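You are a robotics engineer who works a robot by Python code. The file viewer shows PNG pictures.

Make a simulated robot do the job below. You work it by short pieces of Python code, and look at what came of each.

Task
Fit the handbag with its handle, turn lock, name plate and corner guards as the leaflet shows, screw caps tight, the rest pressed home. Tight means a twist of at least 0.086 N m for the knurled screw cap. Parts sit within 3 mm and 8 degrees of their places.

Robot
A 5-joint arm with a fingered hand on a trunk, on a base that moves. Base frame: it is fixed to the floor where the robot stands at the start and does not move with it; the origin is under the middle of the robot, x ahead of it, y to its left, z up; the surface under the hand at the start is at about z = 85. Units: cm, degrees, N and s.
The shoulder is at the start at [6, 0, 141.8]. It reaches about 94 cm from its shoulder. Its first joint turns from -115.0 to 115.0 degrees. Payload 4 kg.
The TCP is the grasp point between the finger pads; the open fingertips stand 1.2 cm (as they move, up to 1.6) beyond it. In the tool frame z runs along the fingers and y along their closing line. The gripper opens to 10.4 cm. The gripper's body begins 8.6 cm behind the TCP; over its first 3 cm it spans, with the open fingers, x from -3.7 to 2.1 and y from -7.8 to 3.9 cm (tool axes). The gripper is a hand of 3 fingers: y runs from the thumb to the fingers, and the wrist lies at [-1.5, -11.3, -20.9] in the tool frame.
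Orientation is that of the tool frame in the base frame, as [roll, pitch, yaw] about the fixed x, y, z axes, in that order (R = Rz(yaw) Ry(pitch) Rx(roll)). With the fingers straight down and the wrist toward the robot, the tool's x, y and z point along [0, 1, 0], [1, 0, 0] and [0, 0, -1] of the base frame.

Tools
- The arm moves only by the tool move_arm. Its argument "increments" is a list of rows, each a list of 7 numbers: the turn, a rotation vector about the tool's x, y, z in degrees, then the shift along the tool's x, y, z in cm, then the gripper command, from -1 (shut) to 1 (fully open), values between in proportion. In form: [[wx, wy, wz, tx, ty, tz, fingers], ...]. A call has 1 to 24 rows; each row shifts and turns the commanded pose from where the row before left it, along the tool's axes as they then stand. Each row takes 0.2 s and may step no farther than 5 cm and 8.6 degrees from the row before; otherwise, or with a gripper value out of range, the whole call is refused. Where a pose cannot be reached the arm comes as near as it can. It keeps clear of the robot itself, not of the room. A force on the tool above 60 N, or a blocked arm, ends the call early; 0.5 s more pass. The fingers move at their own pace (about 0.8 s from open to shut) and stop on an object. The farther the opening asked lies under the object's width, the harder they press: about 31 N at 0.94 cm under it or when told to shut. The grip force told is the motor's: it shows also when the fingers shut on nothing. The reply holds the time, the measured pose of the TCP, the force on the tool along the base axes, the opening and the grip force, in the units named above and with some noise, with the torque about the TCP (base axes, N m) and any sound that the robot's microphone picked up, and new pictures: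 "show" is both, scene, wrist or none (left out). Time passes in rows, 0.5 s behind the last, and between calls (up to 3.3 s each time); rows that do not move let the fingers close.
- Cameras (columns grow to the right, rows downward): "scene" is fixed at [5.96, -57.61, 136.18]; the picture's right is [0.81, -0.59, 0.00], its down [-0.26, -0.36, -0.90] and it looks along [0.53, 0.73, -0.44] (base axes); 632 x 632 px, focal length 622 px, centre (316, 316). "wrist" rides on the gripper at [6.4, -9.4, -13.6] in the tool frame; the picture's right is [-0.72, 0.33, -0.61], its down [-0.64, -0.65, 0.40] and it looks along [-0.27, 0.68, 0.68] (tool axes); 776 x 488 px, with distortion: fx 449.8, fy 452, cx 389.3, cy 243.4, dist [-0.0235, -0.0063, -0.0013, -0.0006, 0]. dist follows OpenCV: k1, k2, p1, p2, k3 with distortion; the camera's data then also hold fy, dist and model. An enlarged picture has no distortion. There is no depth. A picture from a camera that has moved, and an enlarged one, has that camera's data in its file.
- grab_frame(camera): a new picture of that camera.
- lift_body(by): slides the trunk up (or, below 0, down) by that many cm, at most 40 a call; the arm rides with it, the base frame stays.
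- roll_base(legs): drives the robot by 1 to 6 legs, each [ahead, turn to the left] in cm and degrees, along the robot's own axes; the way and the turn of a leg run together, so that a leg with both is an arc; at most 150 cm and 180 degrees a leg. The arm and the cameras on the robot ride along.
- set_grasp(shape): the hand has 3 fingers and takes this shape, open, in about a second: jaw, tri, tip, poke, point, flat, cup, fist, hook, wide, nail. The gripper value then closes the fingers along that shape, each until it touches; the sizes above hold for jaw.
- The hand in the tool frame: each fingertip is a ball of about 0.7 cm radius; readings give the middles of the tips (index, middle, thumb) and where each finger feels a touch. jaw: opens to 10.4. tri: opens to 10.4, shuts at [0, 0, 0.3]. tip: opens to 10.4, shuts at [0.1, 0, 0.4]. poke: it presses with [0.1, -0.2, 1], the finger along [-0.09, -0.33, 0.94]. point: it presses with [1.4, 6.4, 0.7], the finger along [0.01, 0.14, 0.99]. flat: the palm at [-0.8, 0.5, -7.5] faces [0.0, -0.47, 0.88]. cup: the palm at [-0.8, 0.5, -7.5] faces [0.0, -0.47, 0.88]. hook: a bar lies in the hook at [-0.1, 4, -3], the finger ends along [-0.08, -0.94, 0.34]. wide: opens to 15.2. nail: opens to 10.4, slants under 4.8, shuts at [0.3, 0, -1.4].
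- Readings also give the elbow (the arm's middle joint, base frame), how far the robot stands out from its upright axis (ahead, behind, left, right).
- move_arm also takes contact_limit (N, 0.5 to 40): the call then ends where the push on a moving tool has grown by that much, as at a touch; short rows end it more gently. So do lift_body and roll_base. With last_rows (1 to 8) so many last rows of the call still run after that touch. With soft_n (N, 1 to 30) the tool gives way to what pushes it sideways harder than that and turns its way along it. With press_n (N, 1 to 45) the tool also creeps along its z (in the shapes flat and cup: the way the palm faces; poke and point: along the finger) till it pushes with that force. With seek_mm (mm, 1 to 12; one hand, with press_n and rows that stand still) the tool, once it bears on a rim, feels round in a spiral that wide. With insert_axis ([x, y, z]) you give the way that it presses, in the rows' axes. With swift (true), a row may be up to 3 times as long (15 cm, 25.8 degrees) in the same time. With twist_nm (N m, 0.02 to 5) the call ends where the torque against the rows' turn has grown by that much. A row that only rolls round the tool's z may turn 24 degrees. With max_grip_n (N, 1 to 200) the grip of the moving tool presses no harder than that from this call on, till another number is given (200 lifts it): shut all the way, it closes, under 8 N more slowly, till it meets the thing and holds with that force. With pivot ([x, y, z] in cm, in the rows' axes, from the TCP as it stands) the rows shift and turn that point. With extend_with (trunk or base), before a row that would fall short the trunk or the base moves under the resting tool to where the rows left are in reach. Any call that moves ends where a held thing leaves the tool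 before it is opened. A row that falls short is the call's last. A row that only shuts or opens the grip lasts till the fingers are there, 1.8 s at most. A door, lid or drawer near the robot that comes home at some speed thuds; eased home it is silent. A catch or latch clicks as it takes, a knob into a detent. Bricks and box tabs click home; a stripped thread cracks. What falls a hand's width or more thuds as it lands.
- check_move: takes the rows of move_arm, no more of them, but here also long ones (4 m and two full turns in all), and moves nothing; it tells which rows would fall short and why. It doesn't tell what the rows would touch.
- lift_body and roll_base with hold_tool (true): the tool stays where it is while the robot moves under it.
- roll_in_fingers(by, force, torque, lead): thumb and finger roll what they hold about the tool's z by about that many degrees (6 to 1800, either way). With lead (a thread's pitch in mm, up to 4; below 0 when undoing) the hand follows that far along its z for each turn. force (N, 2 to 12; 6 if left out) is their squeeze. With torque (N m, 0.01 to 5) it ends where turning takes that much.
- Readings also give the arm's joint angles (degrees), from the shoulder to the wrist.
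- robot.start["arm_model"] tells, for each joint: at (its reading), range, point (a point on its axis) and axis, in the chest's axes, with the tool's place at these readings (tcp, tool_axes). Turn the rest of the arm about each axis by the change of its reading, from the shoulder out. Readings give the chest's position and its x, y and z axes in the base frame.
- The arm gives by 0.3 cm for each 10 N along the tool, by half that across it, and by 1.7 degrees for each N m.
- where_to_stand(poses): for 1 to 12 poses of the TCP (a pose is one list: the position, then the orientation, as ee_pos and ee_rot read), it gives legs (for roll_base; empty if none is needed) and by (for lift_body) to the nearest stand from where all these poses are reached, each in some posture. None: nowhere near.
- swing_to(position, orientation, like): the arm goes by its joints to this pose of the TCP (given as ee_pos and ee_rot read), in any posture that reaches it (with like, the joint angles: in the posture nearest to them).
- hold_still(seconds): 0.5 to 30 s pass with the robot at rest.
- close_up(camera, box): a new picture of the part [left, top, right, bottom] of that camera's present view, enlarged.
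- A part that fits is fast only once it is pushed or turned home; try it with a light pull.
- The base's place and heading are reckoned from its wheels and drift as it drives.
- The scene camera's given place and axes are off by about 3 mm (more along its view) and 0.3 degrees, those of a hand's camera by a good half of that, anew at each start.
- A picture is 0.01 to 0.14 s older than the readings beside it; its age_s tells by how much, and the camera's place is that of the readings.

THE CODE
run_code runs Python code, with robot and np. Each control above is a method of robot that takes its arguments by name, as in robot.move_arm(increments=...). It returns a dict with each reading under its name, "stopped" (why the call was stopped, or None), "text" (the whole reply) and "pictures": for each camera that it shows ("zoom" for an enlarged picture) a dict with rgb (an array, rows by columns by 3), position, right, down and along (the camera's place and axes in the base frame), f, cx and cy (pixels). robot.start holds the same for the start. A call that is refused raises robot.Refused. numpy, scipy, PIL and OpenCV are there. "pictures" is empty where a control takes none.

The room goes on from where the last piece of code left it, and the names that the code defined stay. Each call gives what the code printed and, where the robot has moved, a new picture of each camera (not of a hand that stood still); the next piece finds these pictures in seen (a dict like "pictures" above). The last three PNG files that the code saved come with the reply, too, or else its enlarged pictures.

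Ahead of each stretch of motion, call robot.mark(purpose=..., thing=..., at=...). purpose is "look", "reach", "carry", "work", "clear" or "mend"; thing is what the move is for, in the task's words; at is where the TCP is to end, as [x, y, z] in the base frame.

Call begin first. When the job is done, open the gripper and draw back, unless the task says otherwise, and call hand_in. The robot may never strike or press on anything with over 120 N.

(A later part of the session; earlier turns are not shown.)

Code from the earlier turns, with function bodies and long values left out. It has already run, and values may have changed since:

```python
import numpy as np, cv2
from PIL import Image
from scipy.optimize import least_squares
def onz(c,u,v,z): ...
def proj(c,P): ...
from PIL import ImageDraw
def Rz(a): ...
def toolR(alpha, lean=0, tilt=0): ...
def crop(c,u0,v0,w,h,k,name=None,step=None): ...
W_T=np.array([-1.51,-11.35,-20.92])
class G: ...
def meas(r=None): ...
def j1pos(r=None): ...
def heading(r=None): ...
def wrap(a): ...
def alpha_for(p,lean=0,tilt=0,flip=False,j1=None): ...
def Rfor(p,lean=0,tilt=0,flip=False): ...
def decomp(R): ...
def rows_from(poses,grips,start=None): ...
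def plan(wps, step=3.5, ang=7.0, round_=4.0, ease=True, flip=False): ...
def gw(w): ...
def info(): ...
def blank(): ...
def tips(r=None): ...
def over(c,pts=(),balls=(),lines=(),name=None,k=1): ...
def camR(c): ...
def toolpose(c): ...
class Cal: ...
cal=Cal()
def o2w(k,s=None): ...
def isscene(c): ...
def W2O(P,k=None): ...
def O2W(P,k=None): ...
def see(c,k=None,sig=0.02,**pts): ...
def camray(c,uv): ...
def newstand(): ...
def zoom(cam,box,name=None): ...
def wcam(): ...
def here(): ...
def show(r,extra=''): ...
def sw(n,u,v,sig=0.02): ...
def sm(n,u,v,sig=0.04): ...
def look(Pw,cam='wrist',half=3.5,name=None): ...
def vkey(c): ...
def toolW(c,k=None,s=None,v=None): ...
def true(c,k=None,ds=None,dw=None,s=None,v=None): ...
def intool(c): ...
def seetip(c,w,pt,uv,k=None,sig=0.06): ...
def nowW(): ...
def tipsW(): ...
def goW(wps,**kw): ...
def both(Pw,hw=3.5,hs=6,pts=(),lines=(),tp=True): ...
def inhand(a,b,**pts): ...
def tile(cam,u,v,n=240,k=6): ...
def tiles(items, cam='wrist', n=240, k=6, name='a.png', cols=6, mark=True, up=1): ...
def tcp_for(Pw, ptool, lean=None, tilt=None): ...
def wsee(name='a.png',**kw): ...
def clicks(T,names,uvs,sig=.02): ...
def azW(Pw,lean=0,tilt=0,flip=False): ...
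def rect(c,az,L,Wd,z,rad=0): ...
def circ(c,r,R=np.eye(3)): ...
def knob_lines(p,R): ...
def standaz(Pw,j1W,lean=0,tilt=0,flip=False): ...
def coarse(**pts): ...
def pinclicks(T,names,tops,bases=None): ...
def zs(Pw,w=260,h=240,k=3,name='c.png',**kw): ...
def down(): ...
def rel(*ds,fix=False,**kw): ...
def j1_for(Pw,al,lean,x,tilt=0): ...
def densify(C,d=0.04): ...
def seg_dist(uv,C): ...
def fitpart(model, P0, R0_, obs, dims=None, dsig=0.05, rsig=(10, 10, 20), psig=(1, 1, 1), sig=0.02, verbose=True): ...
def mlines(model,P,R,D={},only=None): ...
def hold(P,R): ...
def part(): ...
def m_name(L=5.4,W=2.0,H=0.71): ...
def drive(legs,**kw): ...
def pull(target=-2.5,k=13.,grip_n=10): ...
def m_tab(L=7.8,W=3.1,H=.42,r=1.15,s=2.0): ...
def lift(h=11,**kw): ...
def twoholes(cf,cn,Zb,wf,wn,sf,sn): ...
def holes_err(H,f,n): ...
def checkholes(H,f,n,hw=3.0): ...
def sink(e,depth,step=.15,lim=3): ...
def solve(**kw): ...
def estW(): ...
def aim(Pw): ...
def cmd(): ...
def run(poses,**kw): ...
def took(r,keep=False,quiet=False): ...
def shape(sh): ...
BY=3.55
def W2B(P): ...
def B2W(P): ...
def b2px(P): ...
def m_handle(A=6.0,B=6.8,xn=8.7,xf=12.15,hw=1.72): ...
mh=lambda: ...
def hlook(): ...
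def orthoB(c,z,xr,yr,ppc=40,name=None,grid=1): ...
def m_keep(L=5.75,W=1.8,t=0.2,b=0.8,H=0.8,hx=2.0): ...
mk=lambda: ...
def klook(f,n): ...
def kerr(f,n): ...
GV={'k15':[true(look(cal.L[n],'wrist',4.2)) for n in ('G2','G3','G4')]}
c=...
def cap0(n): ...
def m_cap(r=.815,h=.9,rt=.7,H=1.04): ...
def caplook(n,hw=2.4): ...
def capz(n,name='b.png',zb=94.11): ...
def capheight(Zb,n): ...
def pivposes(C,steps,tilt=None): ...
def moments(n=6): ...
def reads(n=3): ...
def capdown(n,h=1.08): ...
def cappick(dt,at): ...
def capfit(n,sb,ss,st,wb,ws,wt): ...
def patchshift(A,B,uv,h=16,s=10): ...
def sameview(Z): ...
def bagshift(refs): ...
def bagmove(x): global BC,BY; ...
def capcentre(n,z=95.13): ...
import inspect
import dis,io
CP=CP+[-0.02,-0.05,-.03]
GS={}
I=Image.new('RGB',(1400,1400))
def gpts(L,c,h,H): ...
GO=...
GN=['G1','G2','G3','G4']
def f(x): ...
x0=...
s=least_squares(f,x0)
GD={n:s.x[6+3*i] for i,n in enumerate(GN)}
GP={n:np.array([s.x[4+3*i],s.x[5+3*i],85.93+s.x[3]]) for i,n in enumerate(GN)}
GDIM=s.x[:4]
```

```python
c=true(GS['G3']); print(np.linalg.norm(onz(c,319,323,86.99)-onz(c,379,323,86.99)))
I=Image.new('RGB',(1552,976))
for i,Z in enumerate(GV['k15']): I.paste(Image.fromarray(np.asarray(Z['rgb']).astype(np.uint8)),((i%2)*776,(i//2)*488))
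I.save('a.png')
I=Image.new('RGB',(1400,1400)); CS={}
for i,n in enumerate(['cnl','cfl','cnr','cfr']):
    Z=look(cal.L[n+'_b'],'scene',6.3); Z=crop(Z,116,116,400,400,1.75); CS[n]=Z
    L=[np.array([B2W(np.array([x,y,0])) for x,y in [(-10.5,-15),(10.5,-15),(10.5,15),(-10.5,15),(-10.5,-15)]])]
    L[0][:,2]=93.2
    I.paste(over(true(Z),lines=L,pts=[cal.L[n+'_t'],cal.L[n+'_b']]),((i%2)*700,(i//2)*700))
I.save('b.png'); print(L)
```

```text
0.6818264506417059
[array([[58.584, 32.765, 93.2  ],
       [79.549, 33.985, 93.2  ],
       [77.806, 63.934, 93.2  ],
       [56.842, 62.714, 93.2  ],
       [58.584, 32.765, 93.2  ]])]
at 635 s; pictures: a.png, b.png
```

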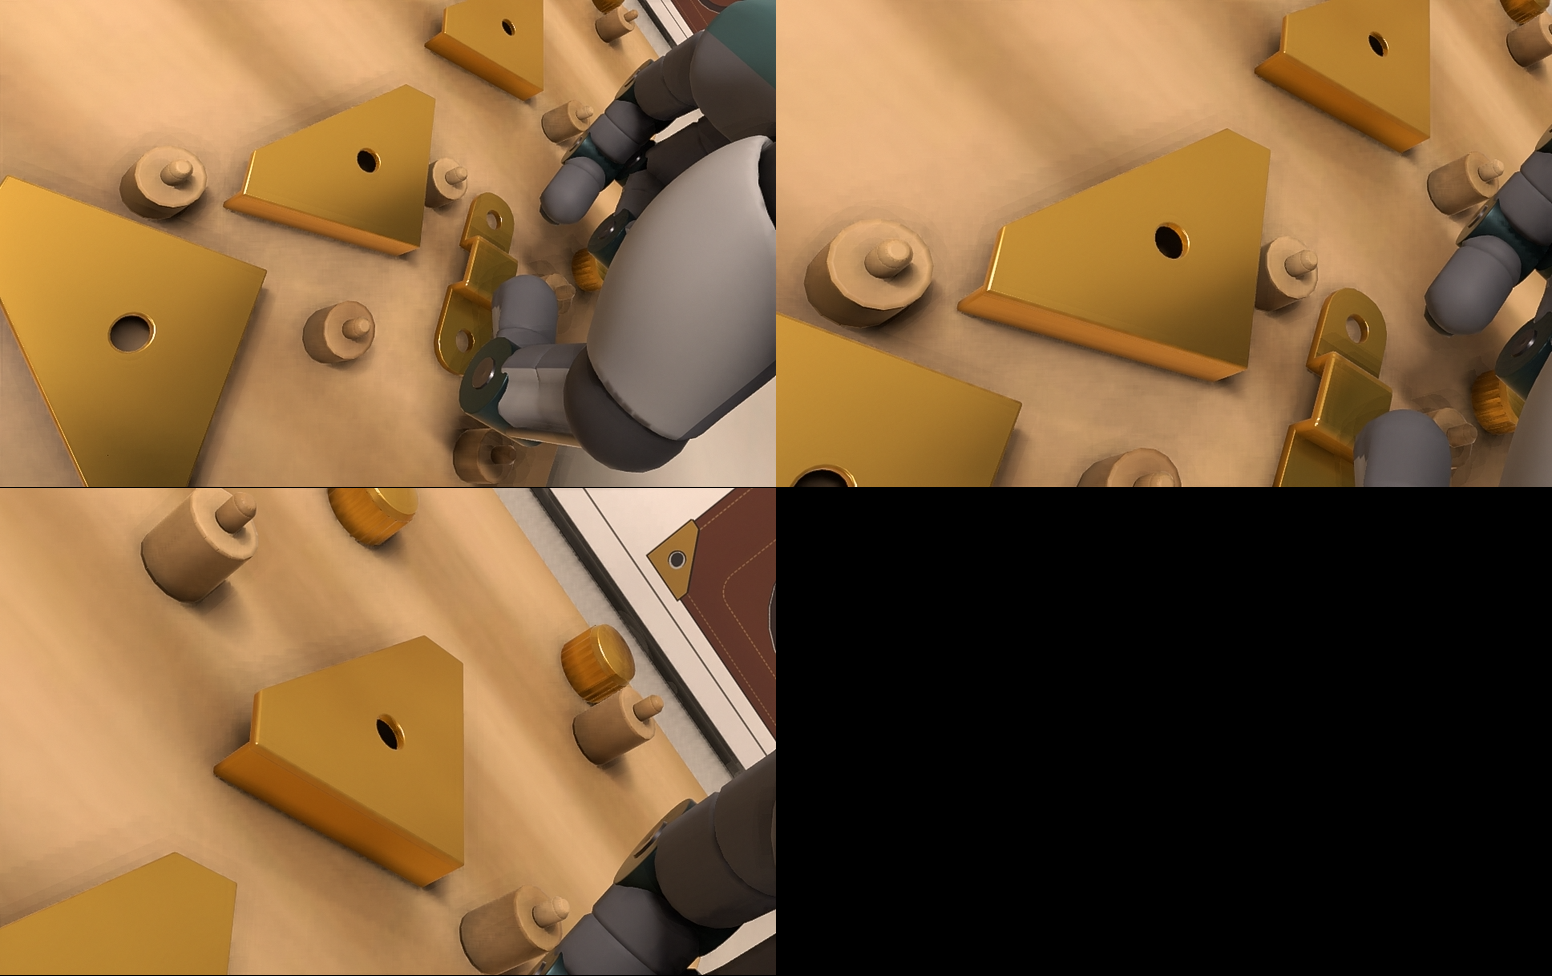

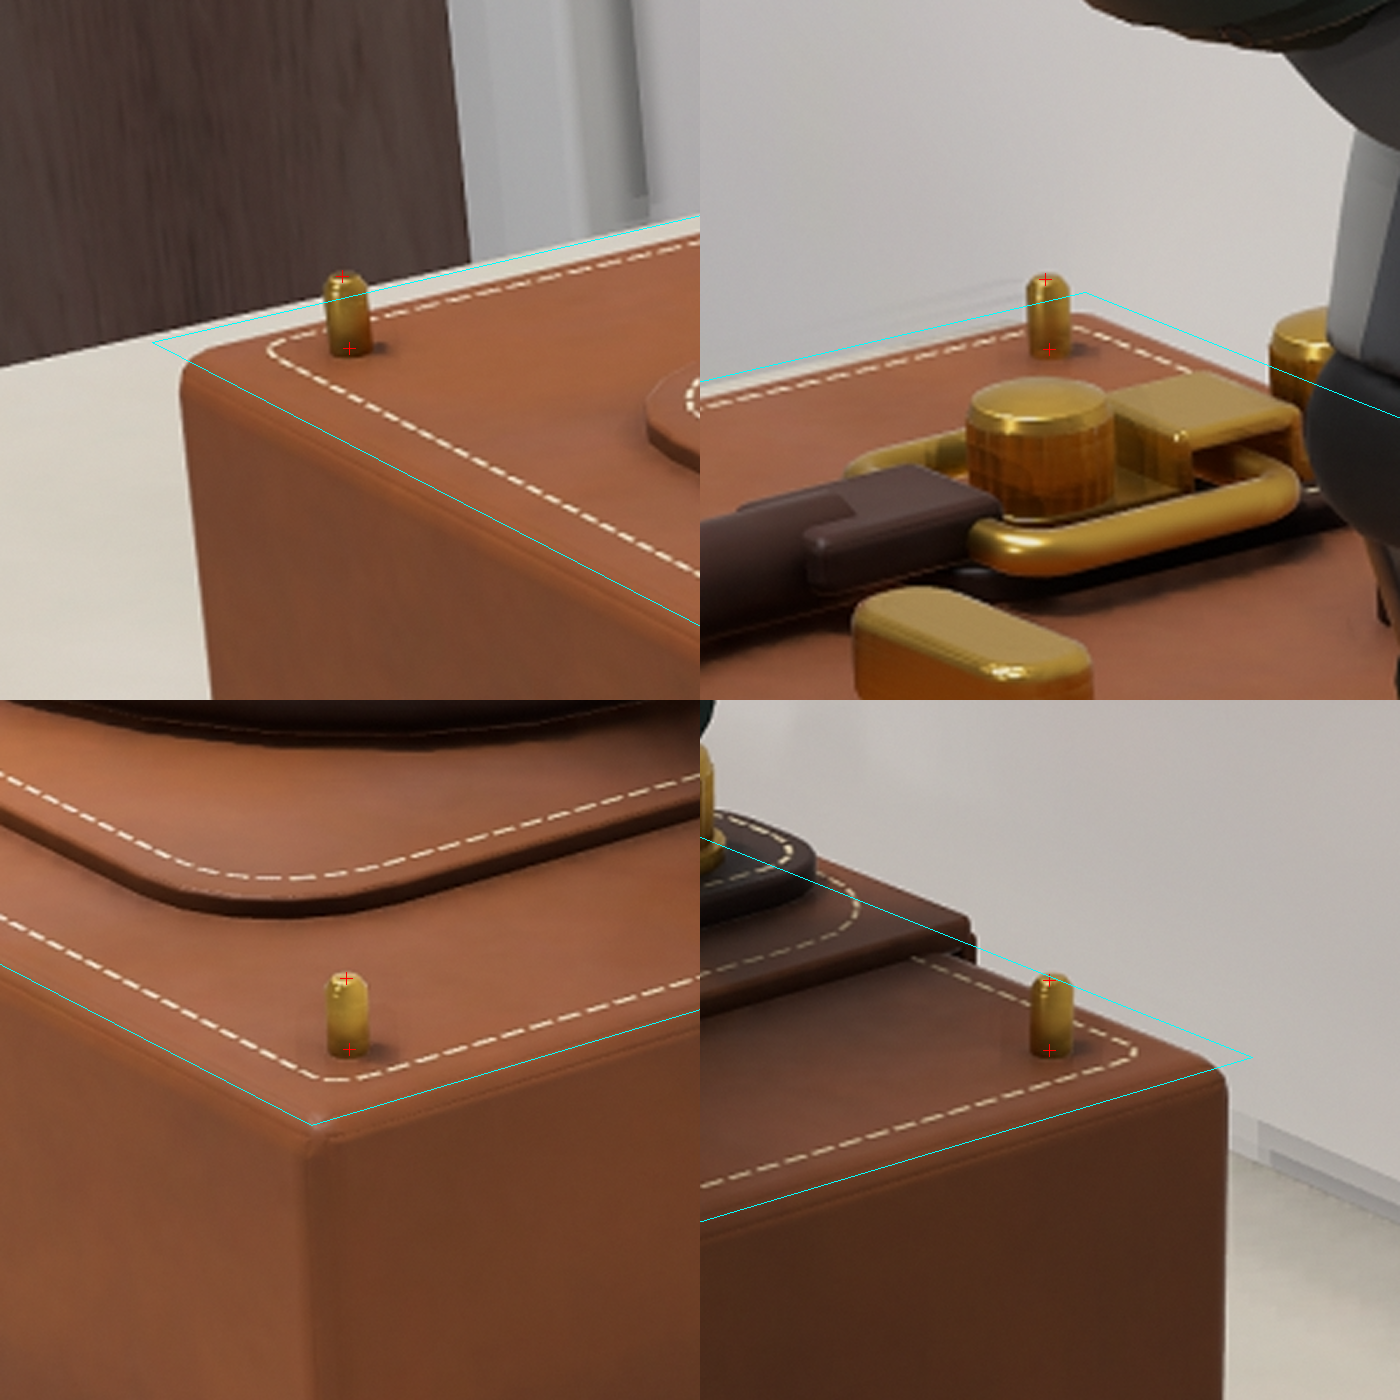

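```python
GL,GC,GH,GT=GDIM
def gpoly(P,d):
    m=gpts(*GDIM); R=Rz(d-45)
    return np.array([P+R@np.array(m[k]) for k in ['C','A1','A2','B2','B1']])[:,:2]
def pdist(poly,q):
    best=(1e9,None,None)
    for i in range(len(poly)):
        a,b=poly[i],poly[(i+1)%len(poly)]; t=np.clip(np.dot(q-a,b-a)/np.dot(b-a,b-a),0,1); c=a+t*(b-a); dd=np.linalg.norm(q-c)
        if dd<best[0]: best=(dd,c,(i,t))
    return best
PEG=['p1','p2','p3','pa','pb','pc','pd','pe','pf','pg','ph','pi','pj','pk','pn','pm','p_knob','p_far']
def pinch(n,az,off,others=None,rt=.8,ri=.68,op=.35,P=None,d=None):
    P=GP[n] if P is None else P; d=GD[n] if d is None else d
    poly=gpoly(P,d); com=(P+Rz(d)@[.37,0,0])[:2]
    u=np.array([np.cos(np.radians(az)),np.sin(np.radians(az))]); v=np.array([-u[1],u[0]]); o=com+off*v
    res=[]
    for sg,rad in ((1,ri),(-1,rt)):
        s=6.
        for it in range(60):
            dd,c,w=pdist(poly,o+sg*s*u)
            if dd-rad<.003: break
            s-=(dd-rad)
            if s<0: return None
        res.append((o+sg*s*u,c,w,s))
    ci,ct=res[0][1],res[1][1]; fl=(ci-ct)/np.linalg.norm(ci-ct)
    ang=[np.degrees(np.arccos(np.clip(sg*np.dot((q-c)/np.linalg.norm(q-c),fl),-1,1))) for sg,(q,c,w,s) in zip((1,-1),res)]
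    coff=fl[0]*(com-ct)[1]-fl[1]*(com-ct)[0]
    cl=[]
    for sg,rad,(q,c,w,s) in zip((1,-1),(ri,rt),res):
        b=(9,'')
        for q2 in (q,q+sg*op*u):
            for p in PEG:
                tall=cal.L[p][2]>87.7
                b=min(b,(np.linalg.norm(q2+sg*u*(.25 if tall else 0)-cal.L[p][:2])-rad-.65,p),(np.linalg.norm(q2+sg*u*(.55 if tall else .3)-cal.L[p][:2])-rad-.22,p))
            for p in ['b1','b2','b3','b4']: b=min(b,(np.linalg.norm(q2-cal.L[p][:2])-rad-.7,p))
            for p in (others if others is not None else [k for k in GN if k!=n]): b=min(b,(pdist(gpoly(GP[p],GD[p]),q2)[0]-rad,p))
        cl.append(b)
    return dict(qi=res[0][0],qt=res[1][0],ci=ci,ct=ct,wi=res[0][2],wt=res[1][2],ang=ang,coff=coff,cl=cl,width=res[0][3]+res[1][3]-ri-rt,mid=(res[0][0]+res[1][0])/2)
EN=['legA','clipA','hyp','clipB','legB']
for n in GN:
    print(n)
    for az in range(-90,30,6):
        for fl in (0,180):
            best=None
            for off in np.arange(-1.6,1.61,.1):
                r=pinch(n,az+fl,off,others=[])
                if r is None: continue
                if max(r['ang'])>33 or min(r['cl'])[0]<.08: continue
                sc=max(r['ang'])/30+abs(r['coff'])*1.0
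                if best is None or sc<best[0]: best=(sc,off,r)
            if best and (fl==0 or n in('G1','G2')):
                sc,off,r=best
                print('  az %4d%s rho %4d off %.1f idx %s %.2f th %s %.2f ang %2.0f %2.0f com %.2f w %.1f cl %.2f %s %.2f %s'%(az+fl,'F' if fl else ' ',wrap(GD[n]-az-fl),off,EN[r['wi'][0]],r['wi'][1],EN[r['wt'][0]],r['wt'][1],*r['ang'],r['coff'],r['width'],*r['cl'][0],*r['cl'][1]))
# map
S=45;I=Image.new('RGB',(int(28*S),int(26*S)),'white');D=ImageDraw.Draw(I)
xy=lambda p:((8-p[1])*S,(60-p[0])*S)
for n in GN:
    D.polygon([xy(p) for p in gpoly(GP[n],GD[n])],fill='gold',outline='black'); D.text(xy(GP[n]),n,fill='black')
for p in PEG+['b1','b2','b3','b4']:
    x,y=xy(cal.L[p]); D.ellipse([x-.65*S,y-.65*S,x+.65*S,y+.65*S],fill='tan' if p[0]=='p' else 'gray'); D.text((x,y),p,fill='black')
I.save('a.png')
```

```text
G1
  az  -90  rho   34 off 1.1 idx legB 0.99 th clipA 1.00 ang 12  4 com -1.16 w 4.7 cl 0.11 pb 0.29 pa
  az   90F rho -145 off -1.4 idx clipA 0.80 th legA 0.00 ang 10  9 com 1.28 w 4.7 cl 0.62 pa 0.15 b3
  az  -84  rho   28 off 1.3 idx legA 0.00 th clipA 1.00 ang 22  8 com -1.20 w 4.7 cl 0.27 b3 0.12 pa
  az  -54  rho   -1 off -0.2 idx legA 0.00 th hyp 0.55 ang 15  4 com 0.14 w 4.0 cl 0.23 b3 0.09 pa
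  az  -48  rho   -7 off -0.2 idx legA 0.00 th hyp 0.60 ang  7  7 com 0.29 w 4.0 cl 0.31 b3 0.37 pa
  az  132F rho  172 off 0.1 idx hyp 0.58 th legA 0.00 ang  6 15 com -0.23 w 4.0 cl 0.38 pa 0.14 b3
  az  -42  rho  -13 off -0.4 idx legA 0.00 th hyp 0.70 ang  9 14 com 0.55 w 4.1 cl 0.30 pc 0.85 pa
  az  138F rho  166 off 0.4 idx hyp 0.70 th legA 0.00 ang 14  8 com -0.54 w 4.1 cl 0.95 pa 0.11 pc
  az  -36  rho  -19 off 0.3 idx legA 0.18 th hyp 0.61 ang 26 19 com -0.02 w 3.5 cl 0.18 pc 0.42 pa
  az  144F rho  160 off -0.7 idx hyp 0.52 th legA 0.26 ang 17 28 com 0.41 w 3.2 cl 0.08 pa 0.12 pc
  az  -30  rho  -25 off 0.3 idx legA 0.24 th hyp 0.67 ang 18 27 com -0.02 w 3.5 cl 0.29 pc 0.72 pa
  az  150F rho  154 off -0.4 idx hyp 0.64 th legA 0.25 ang 26 19 com 0.12 w 3.4 cl 0.68 pa 0.10 pc
  az  -24  rho  -31 off -1.2 idx legA 0.00 th hyp 1.00 ang  4  4 com 1.20 w 4.7 cl 0.18 pc 2.74 pa
  az  156F rho  148 off 1.4 idx hyp 1.00 th legA 0.00 ang 12 18 com -1.20 w 4.7 cl 2.87 pb 0.11 pc
  az  -18  rho  -37 off -0.8 idx legA 0.10 th hyp 1.00 ang  7 11 com 0.91 w 4.6 cl 0.09 pc 2.73 pa
  az  -12  rho  -43 off -0.6 idx legA 0.20 th hyp 1.00 ang  2  2 com 0.62 w 4.6 cl 0.24 pc 2.88 pb
  az  168F rho  136 off 0.4 idx hyp 1.00 th legA 0.24 ang 22  1 com -0.50 w 4.6 cl 2.76 pa 0.12 pc
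  az   -6  rho  -49 off -0.3 idx legA 0.31 th clipB 0.05 ang  6  6 com 0.29 w 4.6 cl 0.57 pc 2.84 pb
  az  174F rho  130 off 0.3 idx clipB 0.04 th legA 0.32 ang  6  6 com -0.28 w 4.6 cl 2.85 pb 0.37 pc
  az    0  rho  -55 off 0.0 idx legA 0.43 th clipB 0.15 ang 13 13 com -0.03 w 4.7 cl 1.01 pc 2.80 pb
  az  180F rho  124 off 0.1 idx clipB 0.23 th legA 0.41 ang 13 13 com -0.05 w 4.7 cl 2.77 pb 0.75 pc
  az    6  rho  -61 off 0.0 idx legA 0.49 th clipB 0.55 ang 21 21 com -0.05 w 4.9 cl 1.24 pc 2.65 pb
  az  186F rho  118 off 0.1 idx clipB 0.62 th legA 0.47 ang 21 21 com -0.02 w 4.9 cl 2.64 pb 1.00 pc
  az   12  rho  -67 off -0.1 idx legA 0.52 th clipB 1.00 ang 27 21 com 0.01 w 5.1 cl 1.39 p2 2.53 pb
  az  192F rho  112 off 0.2 idx clipB 1.00 th legA 0.51 ang 15 27 com -0.04 w 5.1 cl 2.51 pb 1.18 pc
  az   18  rho  -73 off -0.3 idx legA 0.53 th clipB 1.00 ang 28 25 com -0.03 w 5.1 cl 1.30 p2 2.16 pb
  az  198F rho  106 off 0.3 idx clipB 1.00 th legA 0.55 ang 29 29 com 0.06 w 5.1 cl 2.16 pb 1.10 p2
G2
  az  -90  rho   66 off -0.7 idx legB 0.30 th clipA 0.79 ang 28 28 com 0.73 w 5.1 cl 0.68 pf 0.10 b3
  az   90F rho -113 off 0.5 idx clipA 0.63 th legB 0.34 ang 28 28 com -0.58 w 5.1 cl 0.13 b3 0.75 pf
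  az  -84  rho   60 off -0.3 idx legB 0.45 th clipA 0.79 ang 20 20 com 0.34 w 4.9 cl 1.16 pg 0.13 b3
  az   96F rho -119 off 0.1 idx clipA 0.63 th legB 0.49 ang 20 20 com -0.17 w 4.9 cl 0.15 b3 0.83 pg
  az  -78  rho   54 off 0.0 idx legB 0.57 th clipA 0.90 ang 12 12 com 0.03 w 4.7 cl 0.66 pg 0.26 b3
  az  102F rho -125 off 0.0 idx clipA 0.92 th legB 0.57 ang 12 12 com -0.05 w 4.7 cl 0.45 b3 0.49 pg
  az  -72  rho   48 off 0.3 idx legB 0.69 th clipA 1.00 ang  5  5 com -0.29 w 4.6 cl 0.24 pg 0.40 b3
  az  108F rho -131 off -0.2 idx clipA 1.00 th legB 0.67 ang 15  6 com 0.22 w 4.6 cl 0.66 b3 0.11 pg
  az  -66  rho   42 off 0.3 idx legB 0.74 th clipA 1.00 ang  2 31 com -0.45 w 4.5 cl 0.08 pg 0.84 b3
  az  -60  rho   36 off 1.5 idx legA 0.00 th clipA 0.61 ang 14  8 com -1.35 w 4.6 cl 0.15 pg 0.09 b3
  az  -54  rho   30 off 1.2 idx legA 0.00 th clipA 1.00 ang  7  7 com -1.20 w 4.7 cl 0.15 pg 0.78 b3
  az  126F rho -149 off -1.4 idx clipA 1.00 th legA 0.00 ang  9 21 com 1.20 w 4.7 cl 0.71 b3 0.13 pg
  az  -48  rho   24 off 0.8 idx legA 0.00 th hyp 0.09 ang  9 27 com -1.02 w 4.4 cl 0.09 pg 0.33 pe
  az  132F rho -155 off -1.1 idx hyp 0.04 th legA 0.00 ang 30 18 com 1.13 w 4.5 cl 0.75 pe 0.15 pg
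  az  -42  rho   18 off 0.9 idx legA 0.00 th hyp 0.14 ang 22 24 com -0.92 w 4.3 cl 0.46 pg 0.10 pe
  az  138F rho -161 off -0.8 idx hyp 0.17 th legA 0.00 ang 23 10 com 0.86 w 4.3 cl 0.11 pe 0.18 pg
  az  -12  rho  -11 off -0.5 idx legA 0.00 th hyp 0.70 ang  7 14 com 0.56 w 4.1 cl 0.75 pg 0.11 pe
  az  168F rho  168 off 0.4 idx hyp 0.68 th legA 0.00 ang 13  2 com -0.49 w 4.1 cl 0.15 pe 0.72 pg
  az   -6  rho  -17 off -0.5 idx legA 0.00 th hyp 0.76 ang 14 18 com 0.71 w 4.2 cl 1.05 pg 0.44 pe
  az  174F rho  162 off 0.5 idx hyp 0.76 th legA 0.00 ang 18 12 com -0.69 w 4.2 cl 0.56 pe 0.93 pg
  az    0  rho  -23 off 0.1 idx legA 0.17 th hyp 0.70 ang 20 25 com 0.18 w 3.7 cl 0.45 pd 0.14 pe
  az  180F rho  156 off -0.2 idx hyp 0.67 th legA 0.19 ang 23 22 com -0.08 w 3.6 cl 0.16 pe 0.23 pd
  az    6  rho  -29 off 0.2 idx legA 0.25 th hyp 0.74 ang 12 33 com 0.07 w 3.7 cl 0.09 pd 0.34 pe
  az  186F rho  150 off 0.0 idx hyp 0.77 th legA 0.20 ang 31 14 com -0.27 w 3.8 cl 0.65 pe 0.17 pd
  az   12  rho  -35 off -0.9 idx legA 0.06 th hyp 1.00 ang  9 10 com 1.02 w 4.7 cl 0.91 pd 0.34 pf
  az  192F rho  144 off 0.9 idx hyp 1.00 th legA 0.06 ang 11 10 com -1.03 w 4.7 cl 0.43 pf 0.79 pd
  az   18  rho  -41 off -0.7 idx legA 0.16 th hyp 1.00 ang  4  1 com 0.73 w 4.6 cl 0.43 pd 0.15 pf
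  az  198F rho  138 off 0.7 idx hyp 1.00 th legA 0.16 ang  2  4 com -0.74 w 4.6 cl 0.26 pf 0.30 pd
G3
  az  -90  rho  -15 off 0.3 idx legA 0.14 th hyp 0.58 ang 31 14 com -0.03 w 3.5 cl 0.62 ph 2.26 pd
  az  -84  rho  -21 off 0.3 idx legA 0.20 th hyp 0.64 ang 23 22 com -0.02 w 3.5 cl 0.34 ph 1.94 pd
  az  -78  rho  -27 off 0.3 idx legA 0.26 th hyp 0.70 ang 15 30 com -0.02 w 3.5 cl 0.08 ph 1.60 pd
  az    0  rho -105 off -0.2 idx legA 1.00 th legB 0.42 ang 25 30 com -0.16 w 5.2 cl 1.09 ph 0.27 pg
  az    6  rho -111 off -0.1 idx legA 1.00 th legB 0.46 ang 19 28 com -0.05 w 5.2 cl 1.46 ph 0.10 pg
  az   12  rho -117 off 0.2 idx clipA 0.61 th legB 0.45 ang 22 22 com -0.28 w 4.9 cl 1.75 ph 0.09 pg
  az   24  rho -129 off -1.4 idx legA 1.00 th legB 0.91 ang  9  5 com 1.32 w 4.6 cl 1.44 ph 0.15 pg
G4
  az  -90  rho  -15 off 0.8 idx legA 0.26 th hyp 0.47 ang 32 13 com -0.52 w 3.1 cl 0.12 pn 0.52 p_knob
  az  -84  rho  -21 off 0.5 idx legA 0.24 th hyp 0.59 ang 24 21 com -0.22 w 3.3 cl 0.09 pn 0.09 p_knob
  az  -78  rho  -27 off 0.8 idx legA 0.37 th hyp 0.58 ang 15 30 com -0.52 w 3.1 cl 0.69 pn 0.10 p_knob
  az  -60  rho  -45 off -0.5 idx legA 0.24 th hyp 1.00 ang  1  2 com 0.51 w 4.6 cl 0.28 pn 1.09 p_knob
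  az  -54  rho  -51 off -0.1 idx legA 0.37 th hyp 1.00 ang  8 10 com 0.09 w 4.7 cl 0.96 pn 1.12 p_knob
  az  -48  rho  -57 off 0.0 idx legA 0.45 th clipB 0.28 ang 16 16 com -0.04 w 4.8 cl 1.36 pn 1.45 p_knob
  az  -42  rho  -63 off -0.1 idx legA 0.48 th clipB 0.79 ang 23 23 com 0.04 w 4.9 cl 1.54 pn 2.02 p_knob
  az  -36  rho  -69 off -0.2 idx legA 0.52 th clipB 1.00 ang 27  4 com 0.02 w 5.1 cl 1.72 pn 2.59 p_knob
  az  -30  rho  -75 off -0.2 idx legA 0.58 th clipB 1.00 ang 30 26 com -0.15 w 5.2 cl 2.02 pn 2.60 ph
  az  -18  rho  -87 off 1.0 idx legA 1.00 th clipB 1.00 ang 19 13 com -1.03 w 6.5 cl 3.24 p_far 2.77 p_knob
  az  -12  rho  -93 off 1.0 idx legA 1.00 th clipB 1.00 ang 16 18 com -1.03 w 6.5 cl 3.47 p_far 2.43 ph
  az    0  rho -105 off -0.2 idx legA 1.00 th legB 0.41 ang 29 31 com -0.18 w 5.2 cl 3.36 p_far 2.21 ph
  az    6  rho -111 off -0.2 idx legA 1.00 th legB 0.48 ang  6 28 com -0.00 w 5.1 cl 3.68 p_far 2.30 ph
  az   12  rho -117 off -0.1 idx clipA 0.27 th legB 0.51 ang 23 23 com 0.01 w 4.9 cl 3.79 pm 2.37 ph
  az   18  rho -123 off -0.1 idx clipA 0.67 th legB 0.57 ang 16 16 com 0.04 w 4.8 cl 3.62 pm 2.36 pn
  az   24  rho -129 off -0.2 idx clipA 0.96 th legB 0.65 ang  8  8 com 0.17 w 4.7 cl 3.52 pm 1.98 pn
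at 635 s; pictures: a.png
```

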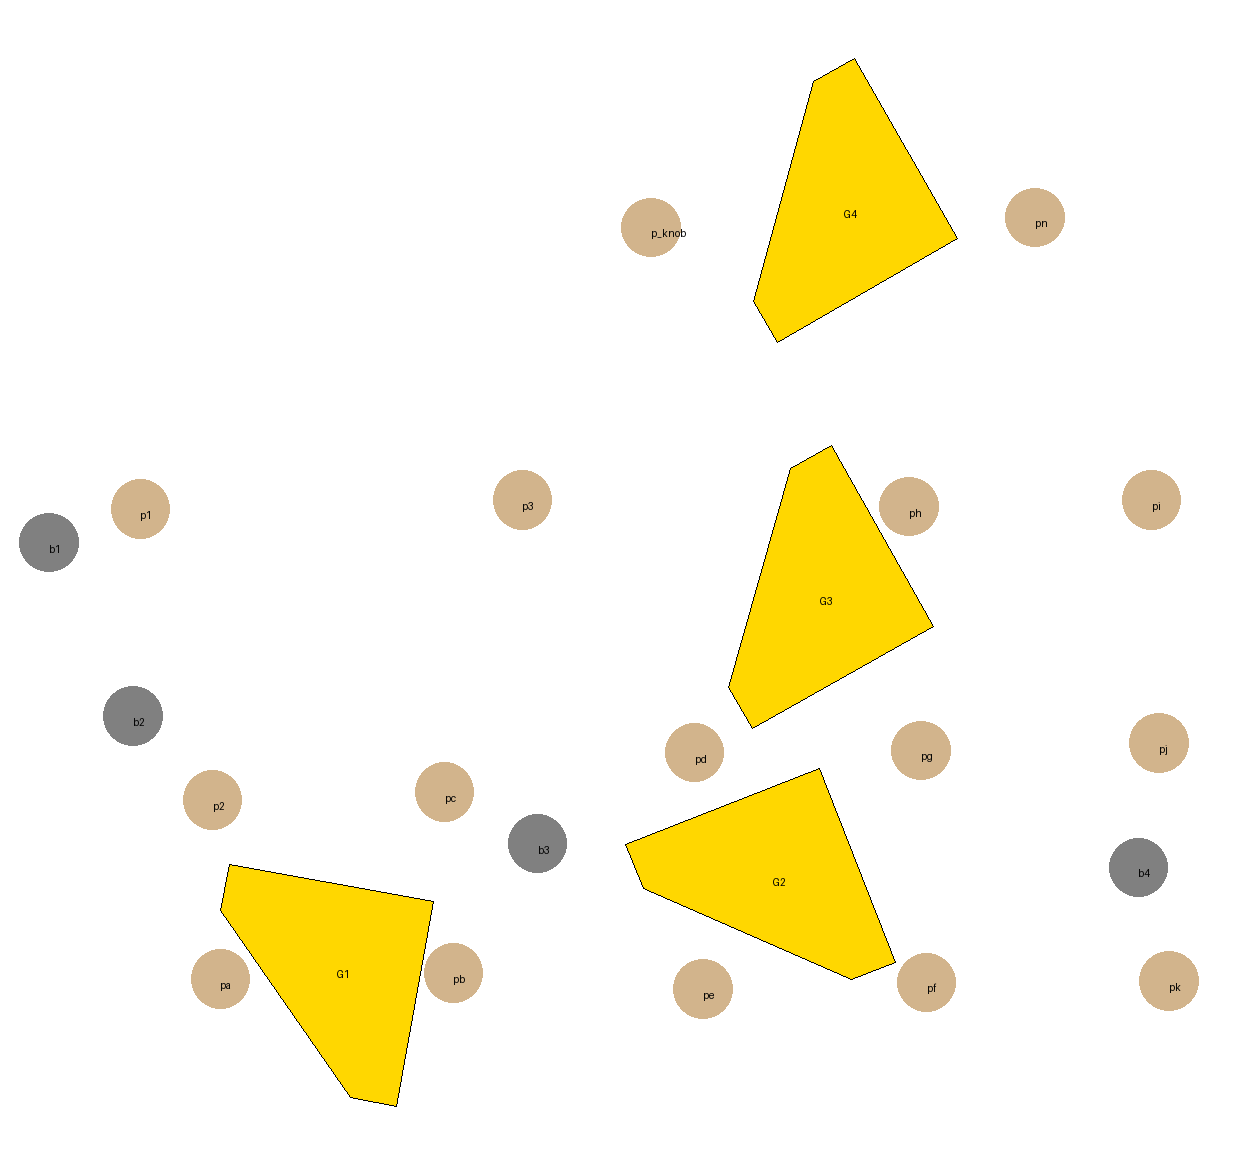

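```python
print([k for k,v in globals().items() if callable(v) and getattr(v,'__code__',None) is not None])
TD={n:wrap(BY+a) for n,a in (('cfl',45),('cnl',135),('cnr',-135),('cfr',-45))}
def show(n,az,off,**kw):
    r=pinch(n,az,off,**kw)
    print('  az %.1f rho %.1f off %.2f idx %s %.2f th %s %.2f ang %2.0f %2.0f com %.2f w %.2f cl %.2f %s %.2f %s'%(az,wrap(GD[n]-az),off,EN[r['wi'][0]],r['wi'][1],EN[r['wt'][0]],r['wt'][1],*r['ang'],r['coff'],r['width'],*r['cl'][0],*r['cl'][1]),r['mid']); return r
for le in (16,19,22,25):
    az=azW(np.array([40.6,-8.6,87.3]),le,0)
    for off in (0.1,-.1,-.3): r=show('G2',az,off,op=.28)
    M=np.r_[r['mid'],87.3]; Mp=cal.L['cfl_b']+Rz(TD['cfl']-GD['G2'])@(M-GP['G2'])+[0,0,1]
    print(le,'delta',azW(Mp,le,0)-azW(M,le,0),'need',TD['cfl']-GD['G2'], toolR(az,le,0)@W_T)
```

```text
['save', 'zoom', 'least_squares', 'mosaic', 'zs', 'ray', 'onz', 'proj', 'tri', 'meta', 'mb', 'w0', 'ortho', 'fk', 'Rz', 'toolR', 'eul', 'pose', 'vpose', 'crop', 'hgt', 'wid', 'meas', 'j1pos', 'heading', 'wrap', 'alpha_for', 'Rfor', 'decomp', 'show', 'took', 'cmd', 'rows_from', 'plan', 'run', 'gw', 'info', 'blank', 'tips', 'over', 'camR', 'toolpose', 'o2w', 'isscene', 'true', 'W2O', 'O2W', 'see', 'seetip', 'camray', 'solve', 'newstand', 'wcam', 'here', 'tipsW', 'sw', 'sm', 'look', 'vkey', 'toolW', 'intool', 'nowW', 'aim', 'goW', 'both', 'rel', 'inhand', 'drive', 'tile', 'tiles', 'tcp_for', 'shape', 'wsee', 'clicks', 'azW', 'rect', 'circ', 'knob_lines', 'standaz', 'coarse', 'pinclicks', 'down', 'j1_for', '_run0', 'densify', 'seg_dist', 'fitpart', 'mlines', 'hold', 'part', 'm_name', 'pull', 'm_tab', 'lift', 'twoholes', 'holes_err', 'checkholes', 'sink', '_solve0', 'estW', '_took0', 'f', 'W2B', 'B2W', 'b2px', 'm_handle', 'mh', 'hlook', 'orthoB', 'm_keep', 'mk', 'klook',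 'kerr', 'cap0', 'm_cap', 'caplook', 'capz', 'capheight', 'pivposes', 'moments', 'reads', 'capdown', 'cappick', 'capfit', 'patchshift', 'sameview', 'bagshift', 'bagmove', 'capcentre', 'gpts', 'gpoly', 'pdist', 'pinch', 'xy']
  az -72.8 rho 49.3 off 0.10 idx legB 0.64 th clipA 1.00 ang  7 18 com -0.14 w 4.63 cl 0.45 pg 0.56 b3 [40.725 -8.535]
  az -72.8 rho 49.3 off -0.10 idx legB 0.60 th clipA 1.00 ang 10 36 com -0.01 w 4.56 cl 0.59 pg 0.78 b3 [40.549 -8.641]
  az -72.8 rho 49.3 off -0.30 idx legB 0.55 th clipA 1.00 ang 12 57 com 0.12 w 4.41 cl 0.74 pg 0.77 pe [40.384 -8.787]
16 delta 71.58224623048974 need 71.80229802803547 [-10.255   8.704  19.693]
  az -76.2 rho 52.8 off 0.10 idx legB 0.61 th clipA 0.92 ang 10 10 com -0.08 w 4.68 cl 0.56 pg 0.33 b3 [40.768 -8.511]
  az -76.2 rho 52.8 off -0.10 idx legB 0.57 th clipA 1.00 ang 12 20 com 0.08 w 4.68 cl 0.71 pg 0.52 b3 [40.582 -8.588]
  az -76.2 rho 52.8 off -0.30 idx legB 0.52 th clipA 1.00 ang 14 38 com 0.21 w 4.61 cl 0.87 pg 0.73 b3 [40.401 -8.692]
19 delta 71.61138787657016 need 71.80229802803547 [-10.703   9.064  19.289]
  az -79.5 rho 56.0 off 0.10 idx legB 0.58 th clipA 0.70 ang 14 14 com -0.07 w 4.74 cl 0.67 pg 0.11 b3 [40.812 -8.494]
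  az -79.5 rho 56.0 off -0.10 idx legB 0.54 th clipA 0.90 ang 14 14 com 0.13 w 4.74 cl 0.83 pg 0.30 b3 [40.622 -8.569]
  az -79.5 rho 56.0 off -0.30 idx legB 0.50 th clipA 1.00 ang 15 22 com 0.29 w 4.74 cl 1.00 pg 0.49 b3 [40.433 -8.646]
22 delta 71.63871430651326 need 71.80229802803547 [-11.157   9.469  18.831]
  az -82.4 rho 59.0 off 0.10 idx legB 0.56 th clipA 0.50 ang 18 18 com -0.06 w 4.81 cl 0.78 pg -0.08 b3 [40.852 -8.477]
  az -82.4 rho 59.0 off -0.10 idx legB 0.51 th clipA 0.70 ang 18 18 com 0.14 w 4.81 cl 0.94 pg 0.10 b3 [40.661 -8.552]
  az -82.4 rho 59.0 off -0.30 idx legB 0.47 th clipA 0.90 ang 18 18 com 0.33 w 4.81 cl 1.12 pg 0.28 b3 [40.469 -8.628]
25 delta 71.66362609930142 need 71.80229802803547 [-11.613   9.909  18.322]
at 635 s; pictures: none, as the robot has not moved
```

```python
pshow=show
import types
def gl(code):
    out=set()
    for ins in dis.get_instructions(code):
        if ins.opname=='LOAD_GLOBAL': out.add(ins.argval)
    for c in code.co_consts:
        if isinstance(c,types.CodeType): out|=gl(c)
    return out
new={'show','f','xy','S','D','L','I','s','c','x0','GL','GC','GH','GT','GD','GP','GS','GO','GN','EN','TD','PEG','CS','M','T','T2','Z','e','d','r','p','R','a','b','tg','tgt','az','le','off','n','x','y','i','pinch','pdist','refs','rr','fl','sc','best'}
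for k,v in list(globals().items()):
    if isinstance(v,types.FunctionType) and k not in('pinch','gpoly','pshow','show','f','xy'):
        u=gl(v.__code__)&new
        if u: print(k,u)
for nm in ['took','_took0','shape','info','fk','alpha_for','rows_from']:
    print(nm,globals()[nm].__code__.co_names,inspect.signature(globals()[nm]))
import linecache
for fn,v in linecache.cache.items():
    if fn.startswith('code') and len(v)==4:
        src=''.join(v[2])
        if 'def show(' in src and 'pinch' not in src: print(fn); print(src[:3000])
```

```text
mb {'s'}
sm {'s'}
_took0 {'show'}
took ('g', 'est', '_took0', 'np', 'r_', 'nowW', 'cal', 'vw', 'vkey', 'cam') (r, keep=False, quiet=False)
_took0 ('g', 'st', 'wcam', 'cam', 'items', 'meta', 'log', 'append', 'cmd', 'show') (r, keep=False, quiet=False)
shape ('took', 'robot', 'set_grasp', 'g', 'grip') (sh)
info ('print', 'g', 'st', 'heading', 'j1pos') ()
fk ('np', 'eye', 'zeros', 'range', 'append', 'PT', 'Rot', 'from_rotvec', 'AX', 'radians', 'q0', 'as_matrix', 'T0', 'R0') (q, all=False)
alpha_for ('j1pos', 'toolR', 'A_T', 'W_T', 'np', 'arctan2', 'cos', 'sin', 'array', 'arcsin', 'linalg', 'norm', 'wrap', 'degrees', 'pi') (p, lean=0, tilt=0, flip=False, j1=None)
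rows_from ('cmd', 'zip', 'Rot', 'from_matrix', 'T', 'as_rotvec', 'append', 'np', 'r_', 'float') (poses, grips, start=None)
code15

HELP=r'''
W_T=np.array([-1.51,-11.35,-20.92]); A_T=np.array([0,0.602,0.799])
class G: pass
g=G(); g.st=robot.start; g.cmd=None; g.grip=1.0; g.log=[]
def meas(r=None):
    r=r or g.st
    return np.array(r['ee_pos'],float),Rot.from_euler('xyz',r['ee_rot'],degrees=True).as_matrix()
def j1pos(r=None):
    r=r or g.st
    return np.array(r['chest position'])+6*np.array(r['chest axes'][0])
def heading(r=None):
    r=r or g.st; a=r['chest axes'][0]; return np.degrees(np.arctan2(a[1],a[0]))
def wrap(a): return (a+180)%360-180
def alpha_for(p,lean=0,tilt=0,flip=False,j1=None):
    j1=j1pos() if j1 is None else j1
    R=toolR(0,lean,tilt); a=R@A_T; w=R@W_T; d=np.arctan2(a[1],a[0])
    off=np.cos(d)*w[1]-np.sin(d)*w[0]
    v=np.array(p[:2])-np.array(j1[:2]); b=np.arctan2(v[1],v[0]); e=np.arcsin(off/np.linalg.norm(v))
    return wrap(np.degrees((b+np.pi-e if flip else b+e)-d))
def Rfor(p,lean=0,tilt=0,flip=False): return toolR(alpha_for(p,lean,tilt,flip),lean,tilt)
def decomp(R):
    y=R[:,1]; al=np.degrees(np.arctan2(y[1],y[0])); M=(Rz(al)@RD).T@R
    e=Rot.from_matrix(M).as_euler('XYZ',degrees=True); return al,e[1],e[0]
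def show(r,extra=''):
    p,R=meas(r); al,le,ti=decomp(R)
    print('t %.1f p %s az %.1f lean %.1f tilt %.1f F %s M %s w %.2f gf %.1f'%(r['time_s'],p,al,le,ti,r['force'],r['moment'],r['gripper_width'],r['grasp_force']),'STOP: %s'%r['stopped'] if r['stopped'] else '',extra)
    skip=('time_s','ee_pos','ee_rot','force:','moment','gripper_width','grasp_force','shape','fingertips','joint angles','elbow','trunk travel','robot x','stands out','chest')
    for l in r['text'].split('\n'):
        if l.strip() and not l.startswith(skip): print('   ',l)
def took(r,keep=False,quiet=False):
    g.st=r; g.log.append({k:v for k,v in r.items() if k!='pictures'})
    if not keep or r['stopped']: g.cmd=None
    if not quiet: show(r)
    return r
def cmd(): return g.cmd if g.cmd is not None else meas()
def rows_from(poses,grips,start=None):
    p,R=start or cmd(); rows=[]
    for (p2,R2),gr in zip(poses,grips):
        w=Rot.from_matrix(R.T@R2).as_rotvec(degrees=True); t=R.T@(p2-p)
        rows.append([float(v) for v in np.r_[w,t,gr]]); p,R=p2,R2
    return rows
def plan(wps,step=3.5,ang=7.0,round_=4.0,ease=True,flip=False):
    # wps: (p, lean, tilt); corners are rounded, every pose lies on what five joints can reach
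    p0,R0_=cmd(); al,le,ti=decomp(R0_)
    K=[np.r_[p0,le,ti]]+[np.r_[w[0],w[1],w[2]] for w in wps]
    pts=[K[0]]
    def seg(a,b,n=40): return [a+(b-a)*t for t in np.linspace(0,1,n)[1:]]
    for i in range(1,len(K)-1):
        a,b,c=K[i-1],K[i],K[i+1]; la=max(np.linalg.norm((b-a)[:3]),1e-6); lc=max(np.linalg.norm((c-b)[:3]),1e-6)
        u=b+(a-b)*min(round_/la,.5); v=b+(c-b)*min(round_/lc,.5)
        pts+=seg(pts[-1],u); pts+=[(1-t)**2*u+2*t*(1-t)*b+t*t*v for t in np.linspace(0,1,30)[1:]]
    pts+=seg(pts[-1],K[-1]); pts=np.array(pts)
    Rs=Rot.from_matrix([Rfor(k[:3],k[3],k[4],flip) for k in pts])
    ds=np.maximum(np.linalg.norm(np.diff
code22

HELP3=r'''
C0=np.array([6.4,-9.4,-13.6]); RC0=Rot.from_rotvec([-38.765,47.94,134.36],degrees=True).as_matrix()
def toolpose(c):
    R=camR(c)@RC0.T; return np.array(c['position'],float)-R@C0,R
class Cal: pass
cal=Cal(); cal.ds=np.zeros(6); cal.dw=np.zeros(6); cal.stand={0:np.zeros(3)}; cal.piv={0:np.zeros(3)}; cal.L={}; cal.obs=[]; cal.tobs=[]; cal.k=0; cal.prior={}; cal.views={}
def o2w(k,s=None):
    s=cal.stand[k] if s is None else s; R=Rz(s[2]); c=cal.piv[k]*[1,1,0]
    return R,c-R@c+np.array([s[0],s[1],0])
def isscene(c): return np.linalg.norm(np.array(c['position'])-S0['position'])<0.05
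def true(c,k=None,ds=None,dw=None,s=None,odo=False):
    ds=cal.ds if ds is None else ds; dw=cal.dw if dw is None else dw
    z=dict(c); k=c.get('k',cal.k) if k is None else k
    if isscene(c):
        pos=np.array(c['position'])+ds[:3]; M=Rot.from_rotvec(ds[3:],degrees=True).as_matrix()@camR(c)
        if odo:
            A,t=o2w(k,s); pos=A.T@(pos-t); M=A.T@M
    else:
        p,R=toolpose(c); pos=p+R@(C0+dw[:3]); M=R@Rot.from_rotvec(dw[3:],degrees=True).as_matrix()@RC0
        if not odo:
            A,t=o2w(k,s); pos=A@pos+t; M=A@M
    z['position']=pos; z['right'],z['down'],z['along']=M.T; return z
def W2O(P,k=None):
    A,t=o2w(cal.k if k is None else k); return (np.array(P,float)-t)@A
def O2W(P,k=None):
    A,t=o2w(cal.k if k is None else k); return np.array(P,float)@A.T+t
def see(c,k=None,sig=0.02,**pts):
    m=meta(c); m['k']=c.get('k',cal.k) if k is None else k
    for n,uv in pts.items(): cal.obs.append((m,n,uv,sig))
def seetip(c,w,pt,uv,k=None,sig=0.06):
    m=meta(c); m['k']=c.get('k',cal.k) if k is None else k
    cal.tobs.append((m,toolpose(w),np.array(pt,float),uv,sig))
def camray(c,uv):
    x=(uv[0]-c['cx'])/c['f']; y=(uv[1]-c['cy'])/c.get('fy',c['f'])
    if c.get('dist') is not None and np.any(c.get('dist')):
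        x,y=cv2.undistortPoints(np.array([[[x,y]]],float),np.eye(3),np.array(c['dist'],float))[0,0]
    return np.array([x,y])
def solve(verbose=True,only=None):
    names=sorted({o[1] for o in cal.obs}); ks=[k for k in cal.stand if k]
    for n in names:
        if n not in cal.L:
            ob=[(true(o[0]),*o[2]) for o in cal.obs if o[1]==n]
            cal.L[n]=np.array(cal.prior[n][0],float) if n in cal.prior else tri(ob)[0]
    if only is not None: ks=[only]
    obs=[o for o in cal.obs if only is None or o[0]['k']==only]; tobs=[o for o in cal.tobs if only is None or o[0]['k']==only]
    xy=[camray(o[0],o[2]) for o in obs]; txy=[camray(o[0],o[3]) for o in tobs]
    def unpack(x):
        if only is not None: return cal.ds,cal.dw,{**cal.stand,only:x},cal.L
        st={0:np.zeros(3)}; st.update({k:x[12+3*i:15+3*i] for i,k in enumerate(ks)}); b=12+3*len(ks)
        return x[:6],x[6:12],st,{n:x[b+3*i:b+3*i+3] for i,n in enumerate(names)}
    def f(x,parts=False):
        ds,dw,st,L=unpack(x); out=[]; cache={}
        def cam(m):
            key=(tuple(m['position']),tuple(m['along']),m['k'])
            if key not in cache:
at 635 s; pictures: none, as the robot has not moved
```

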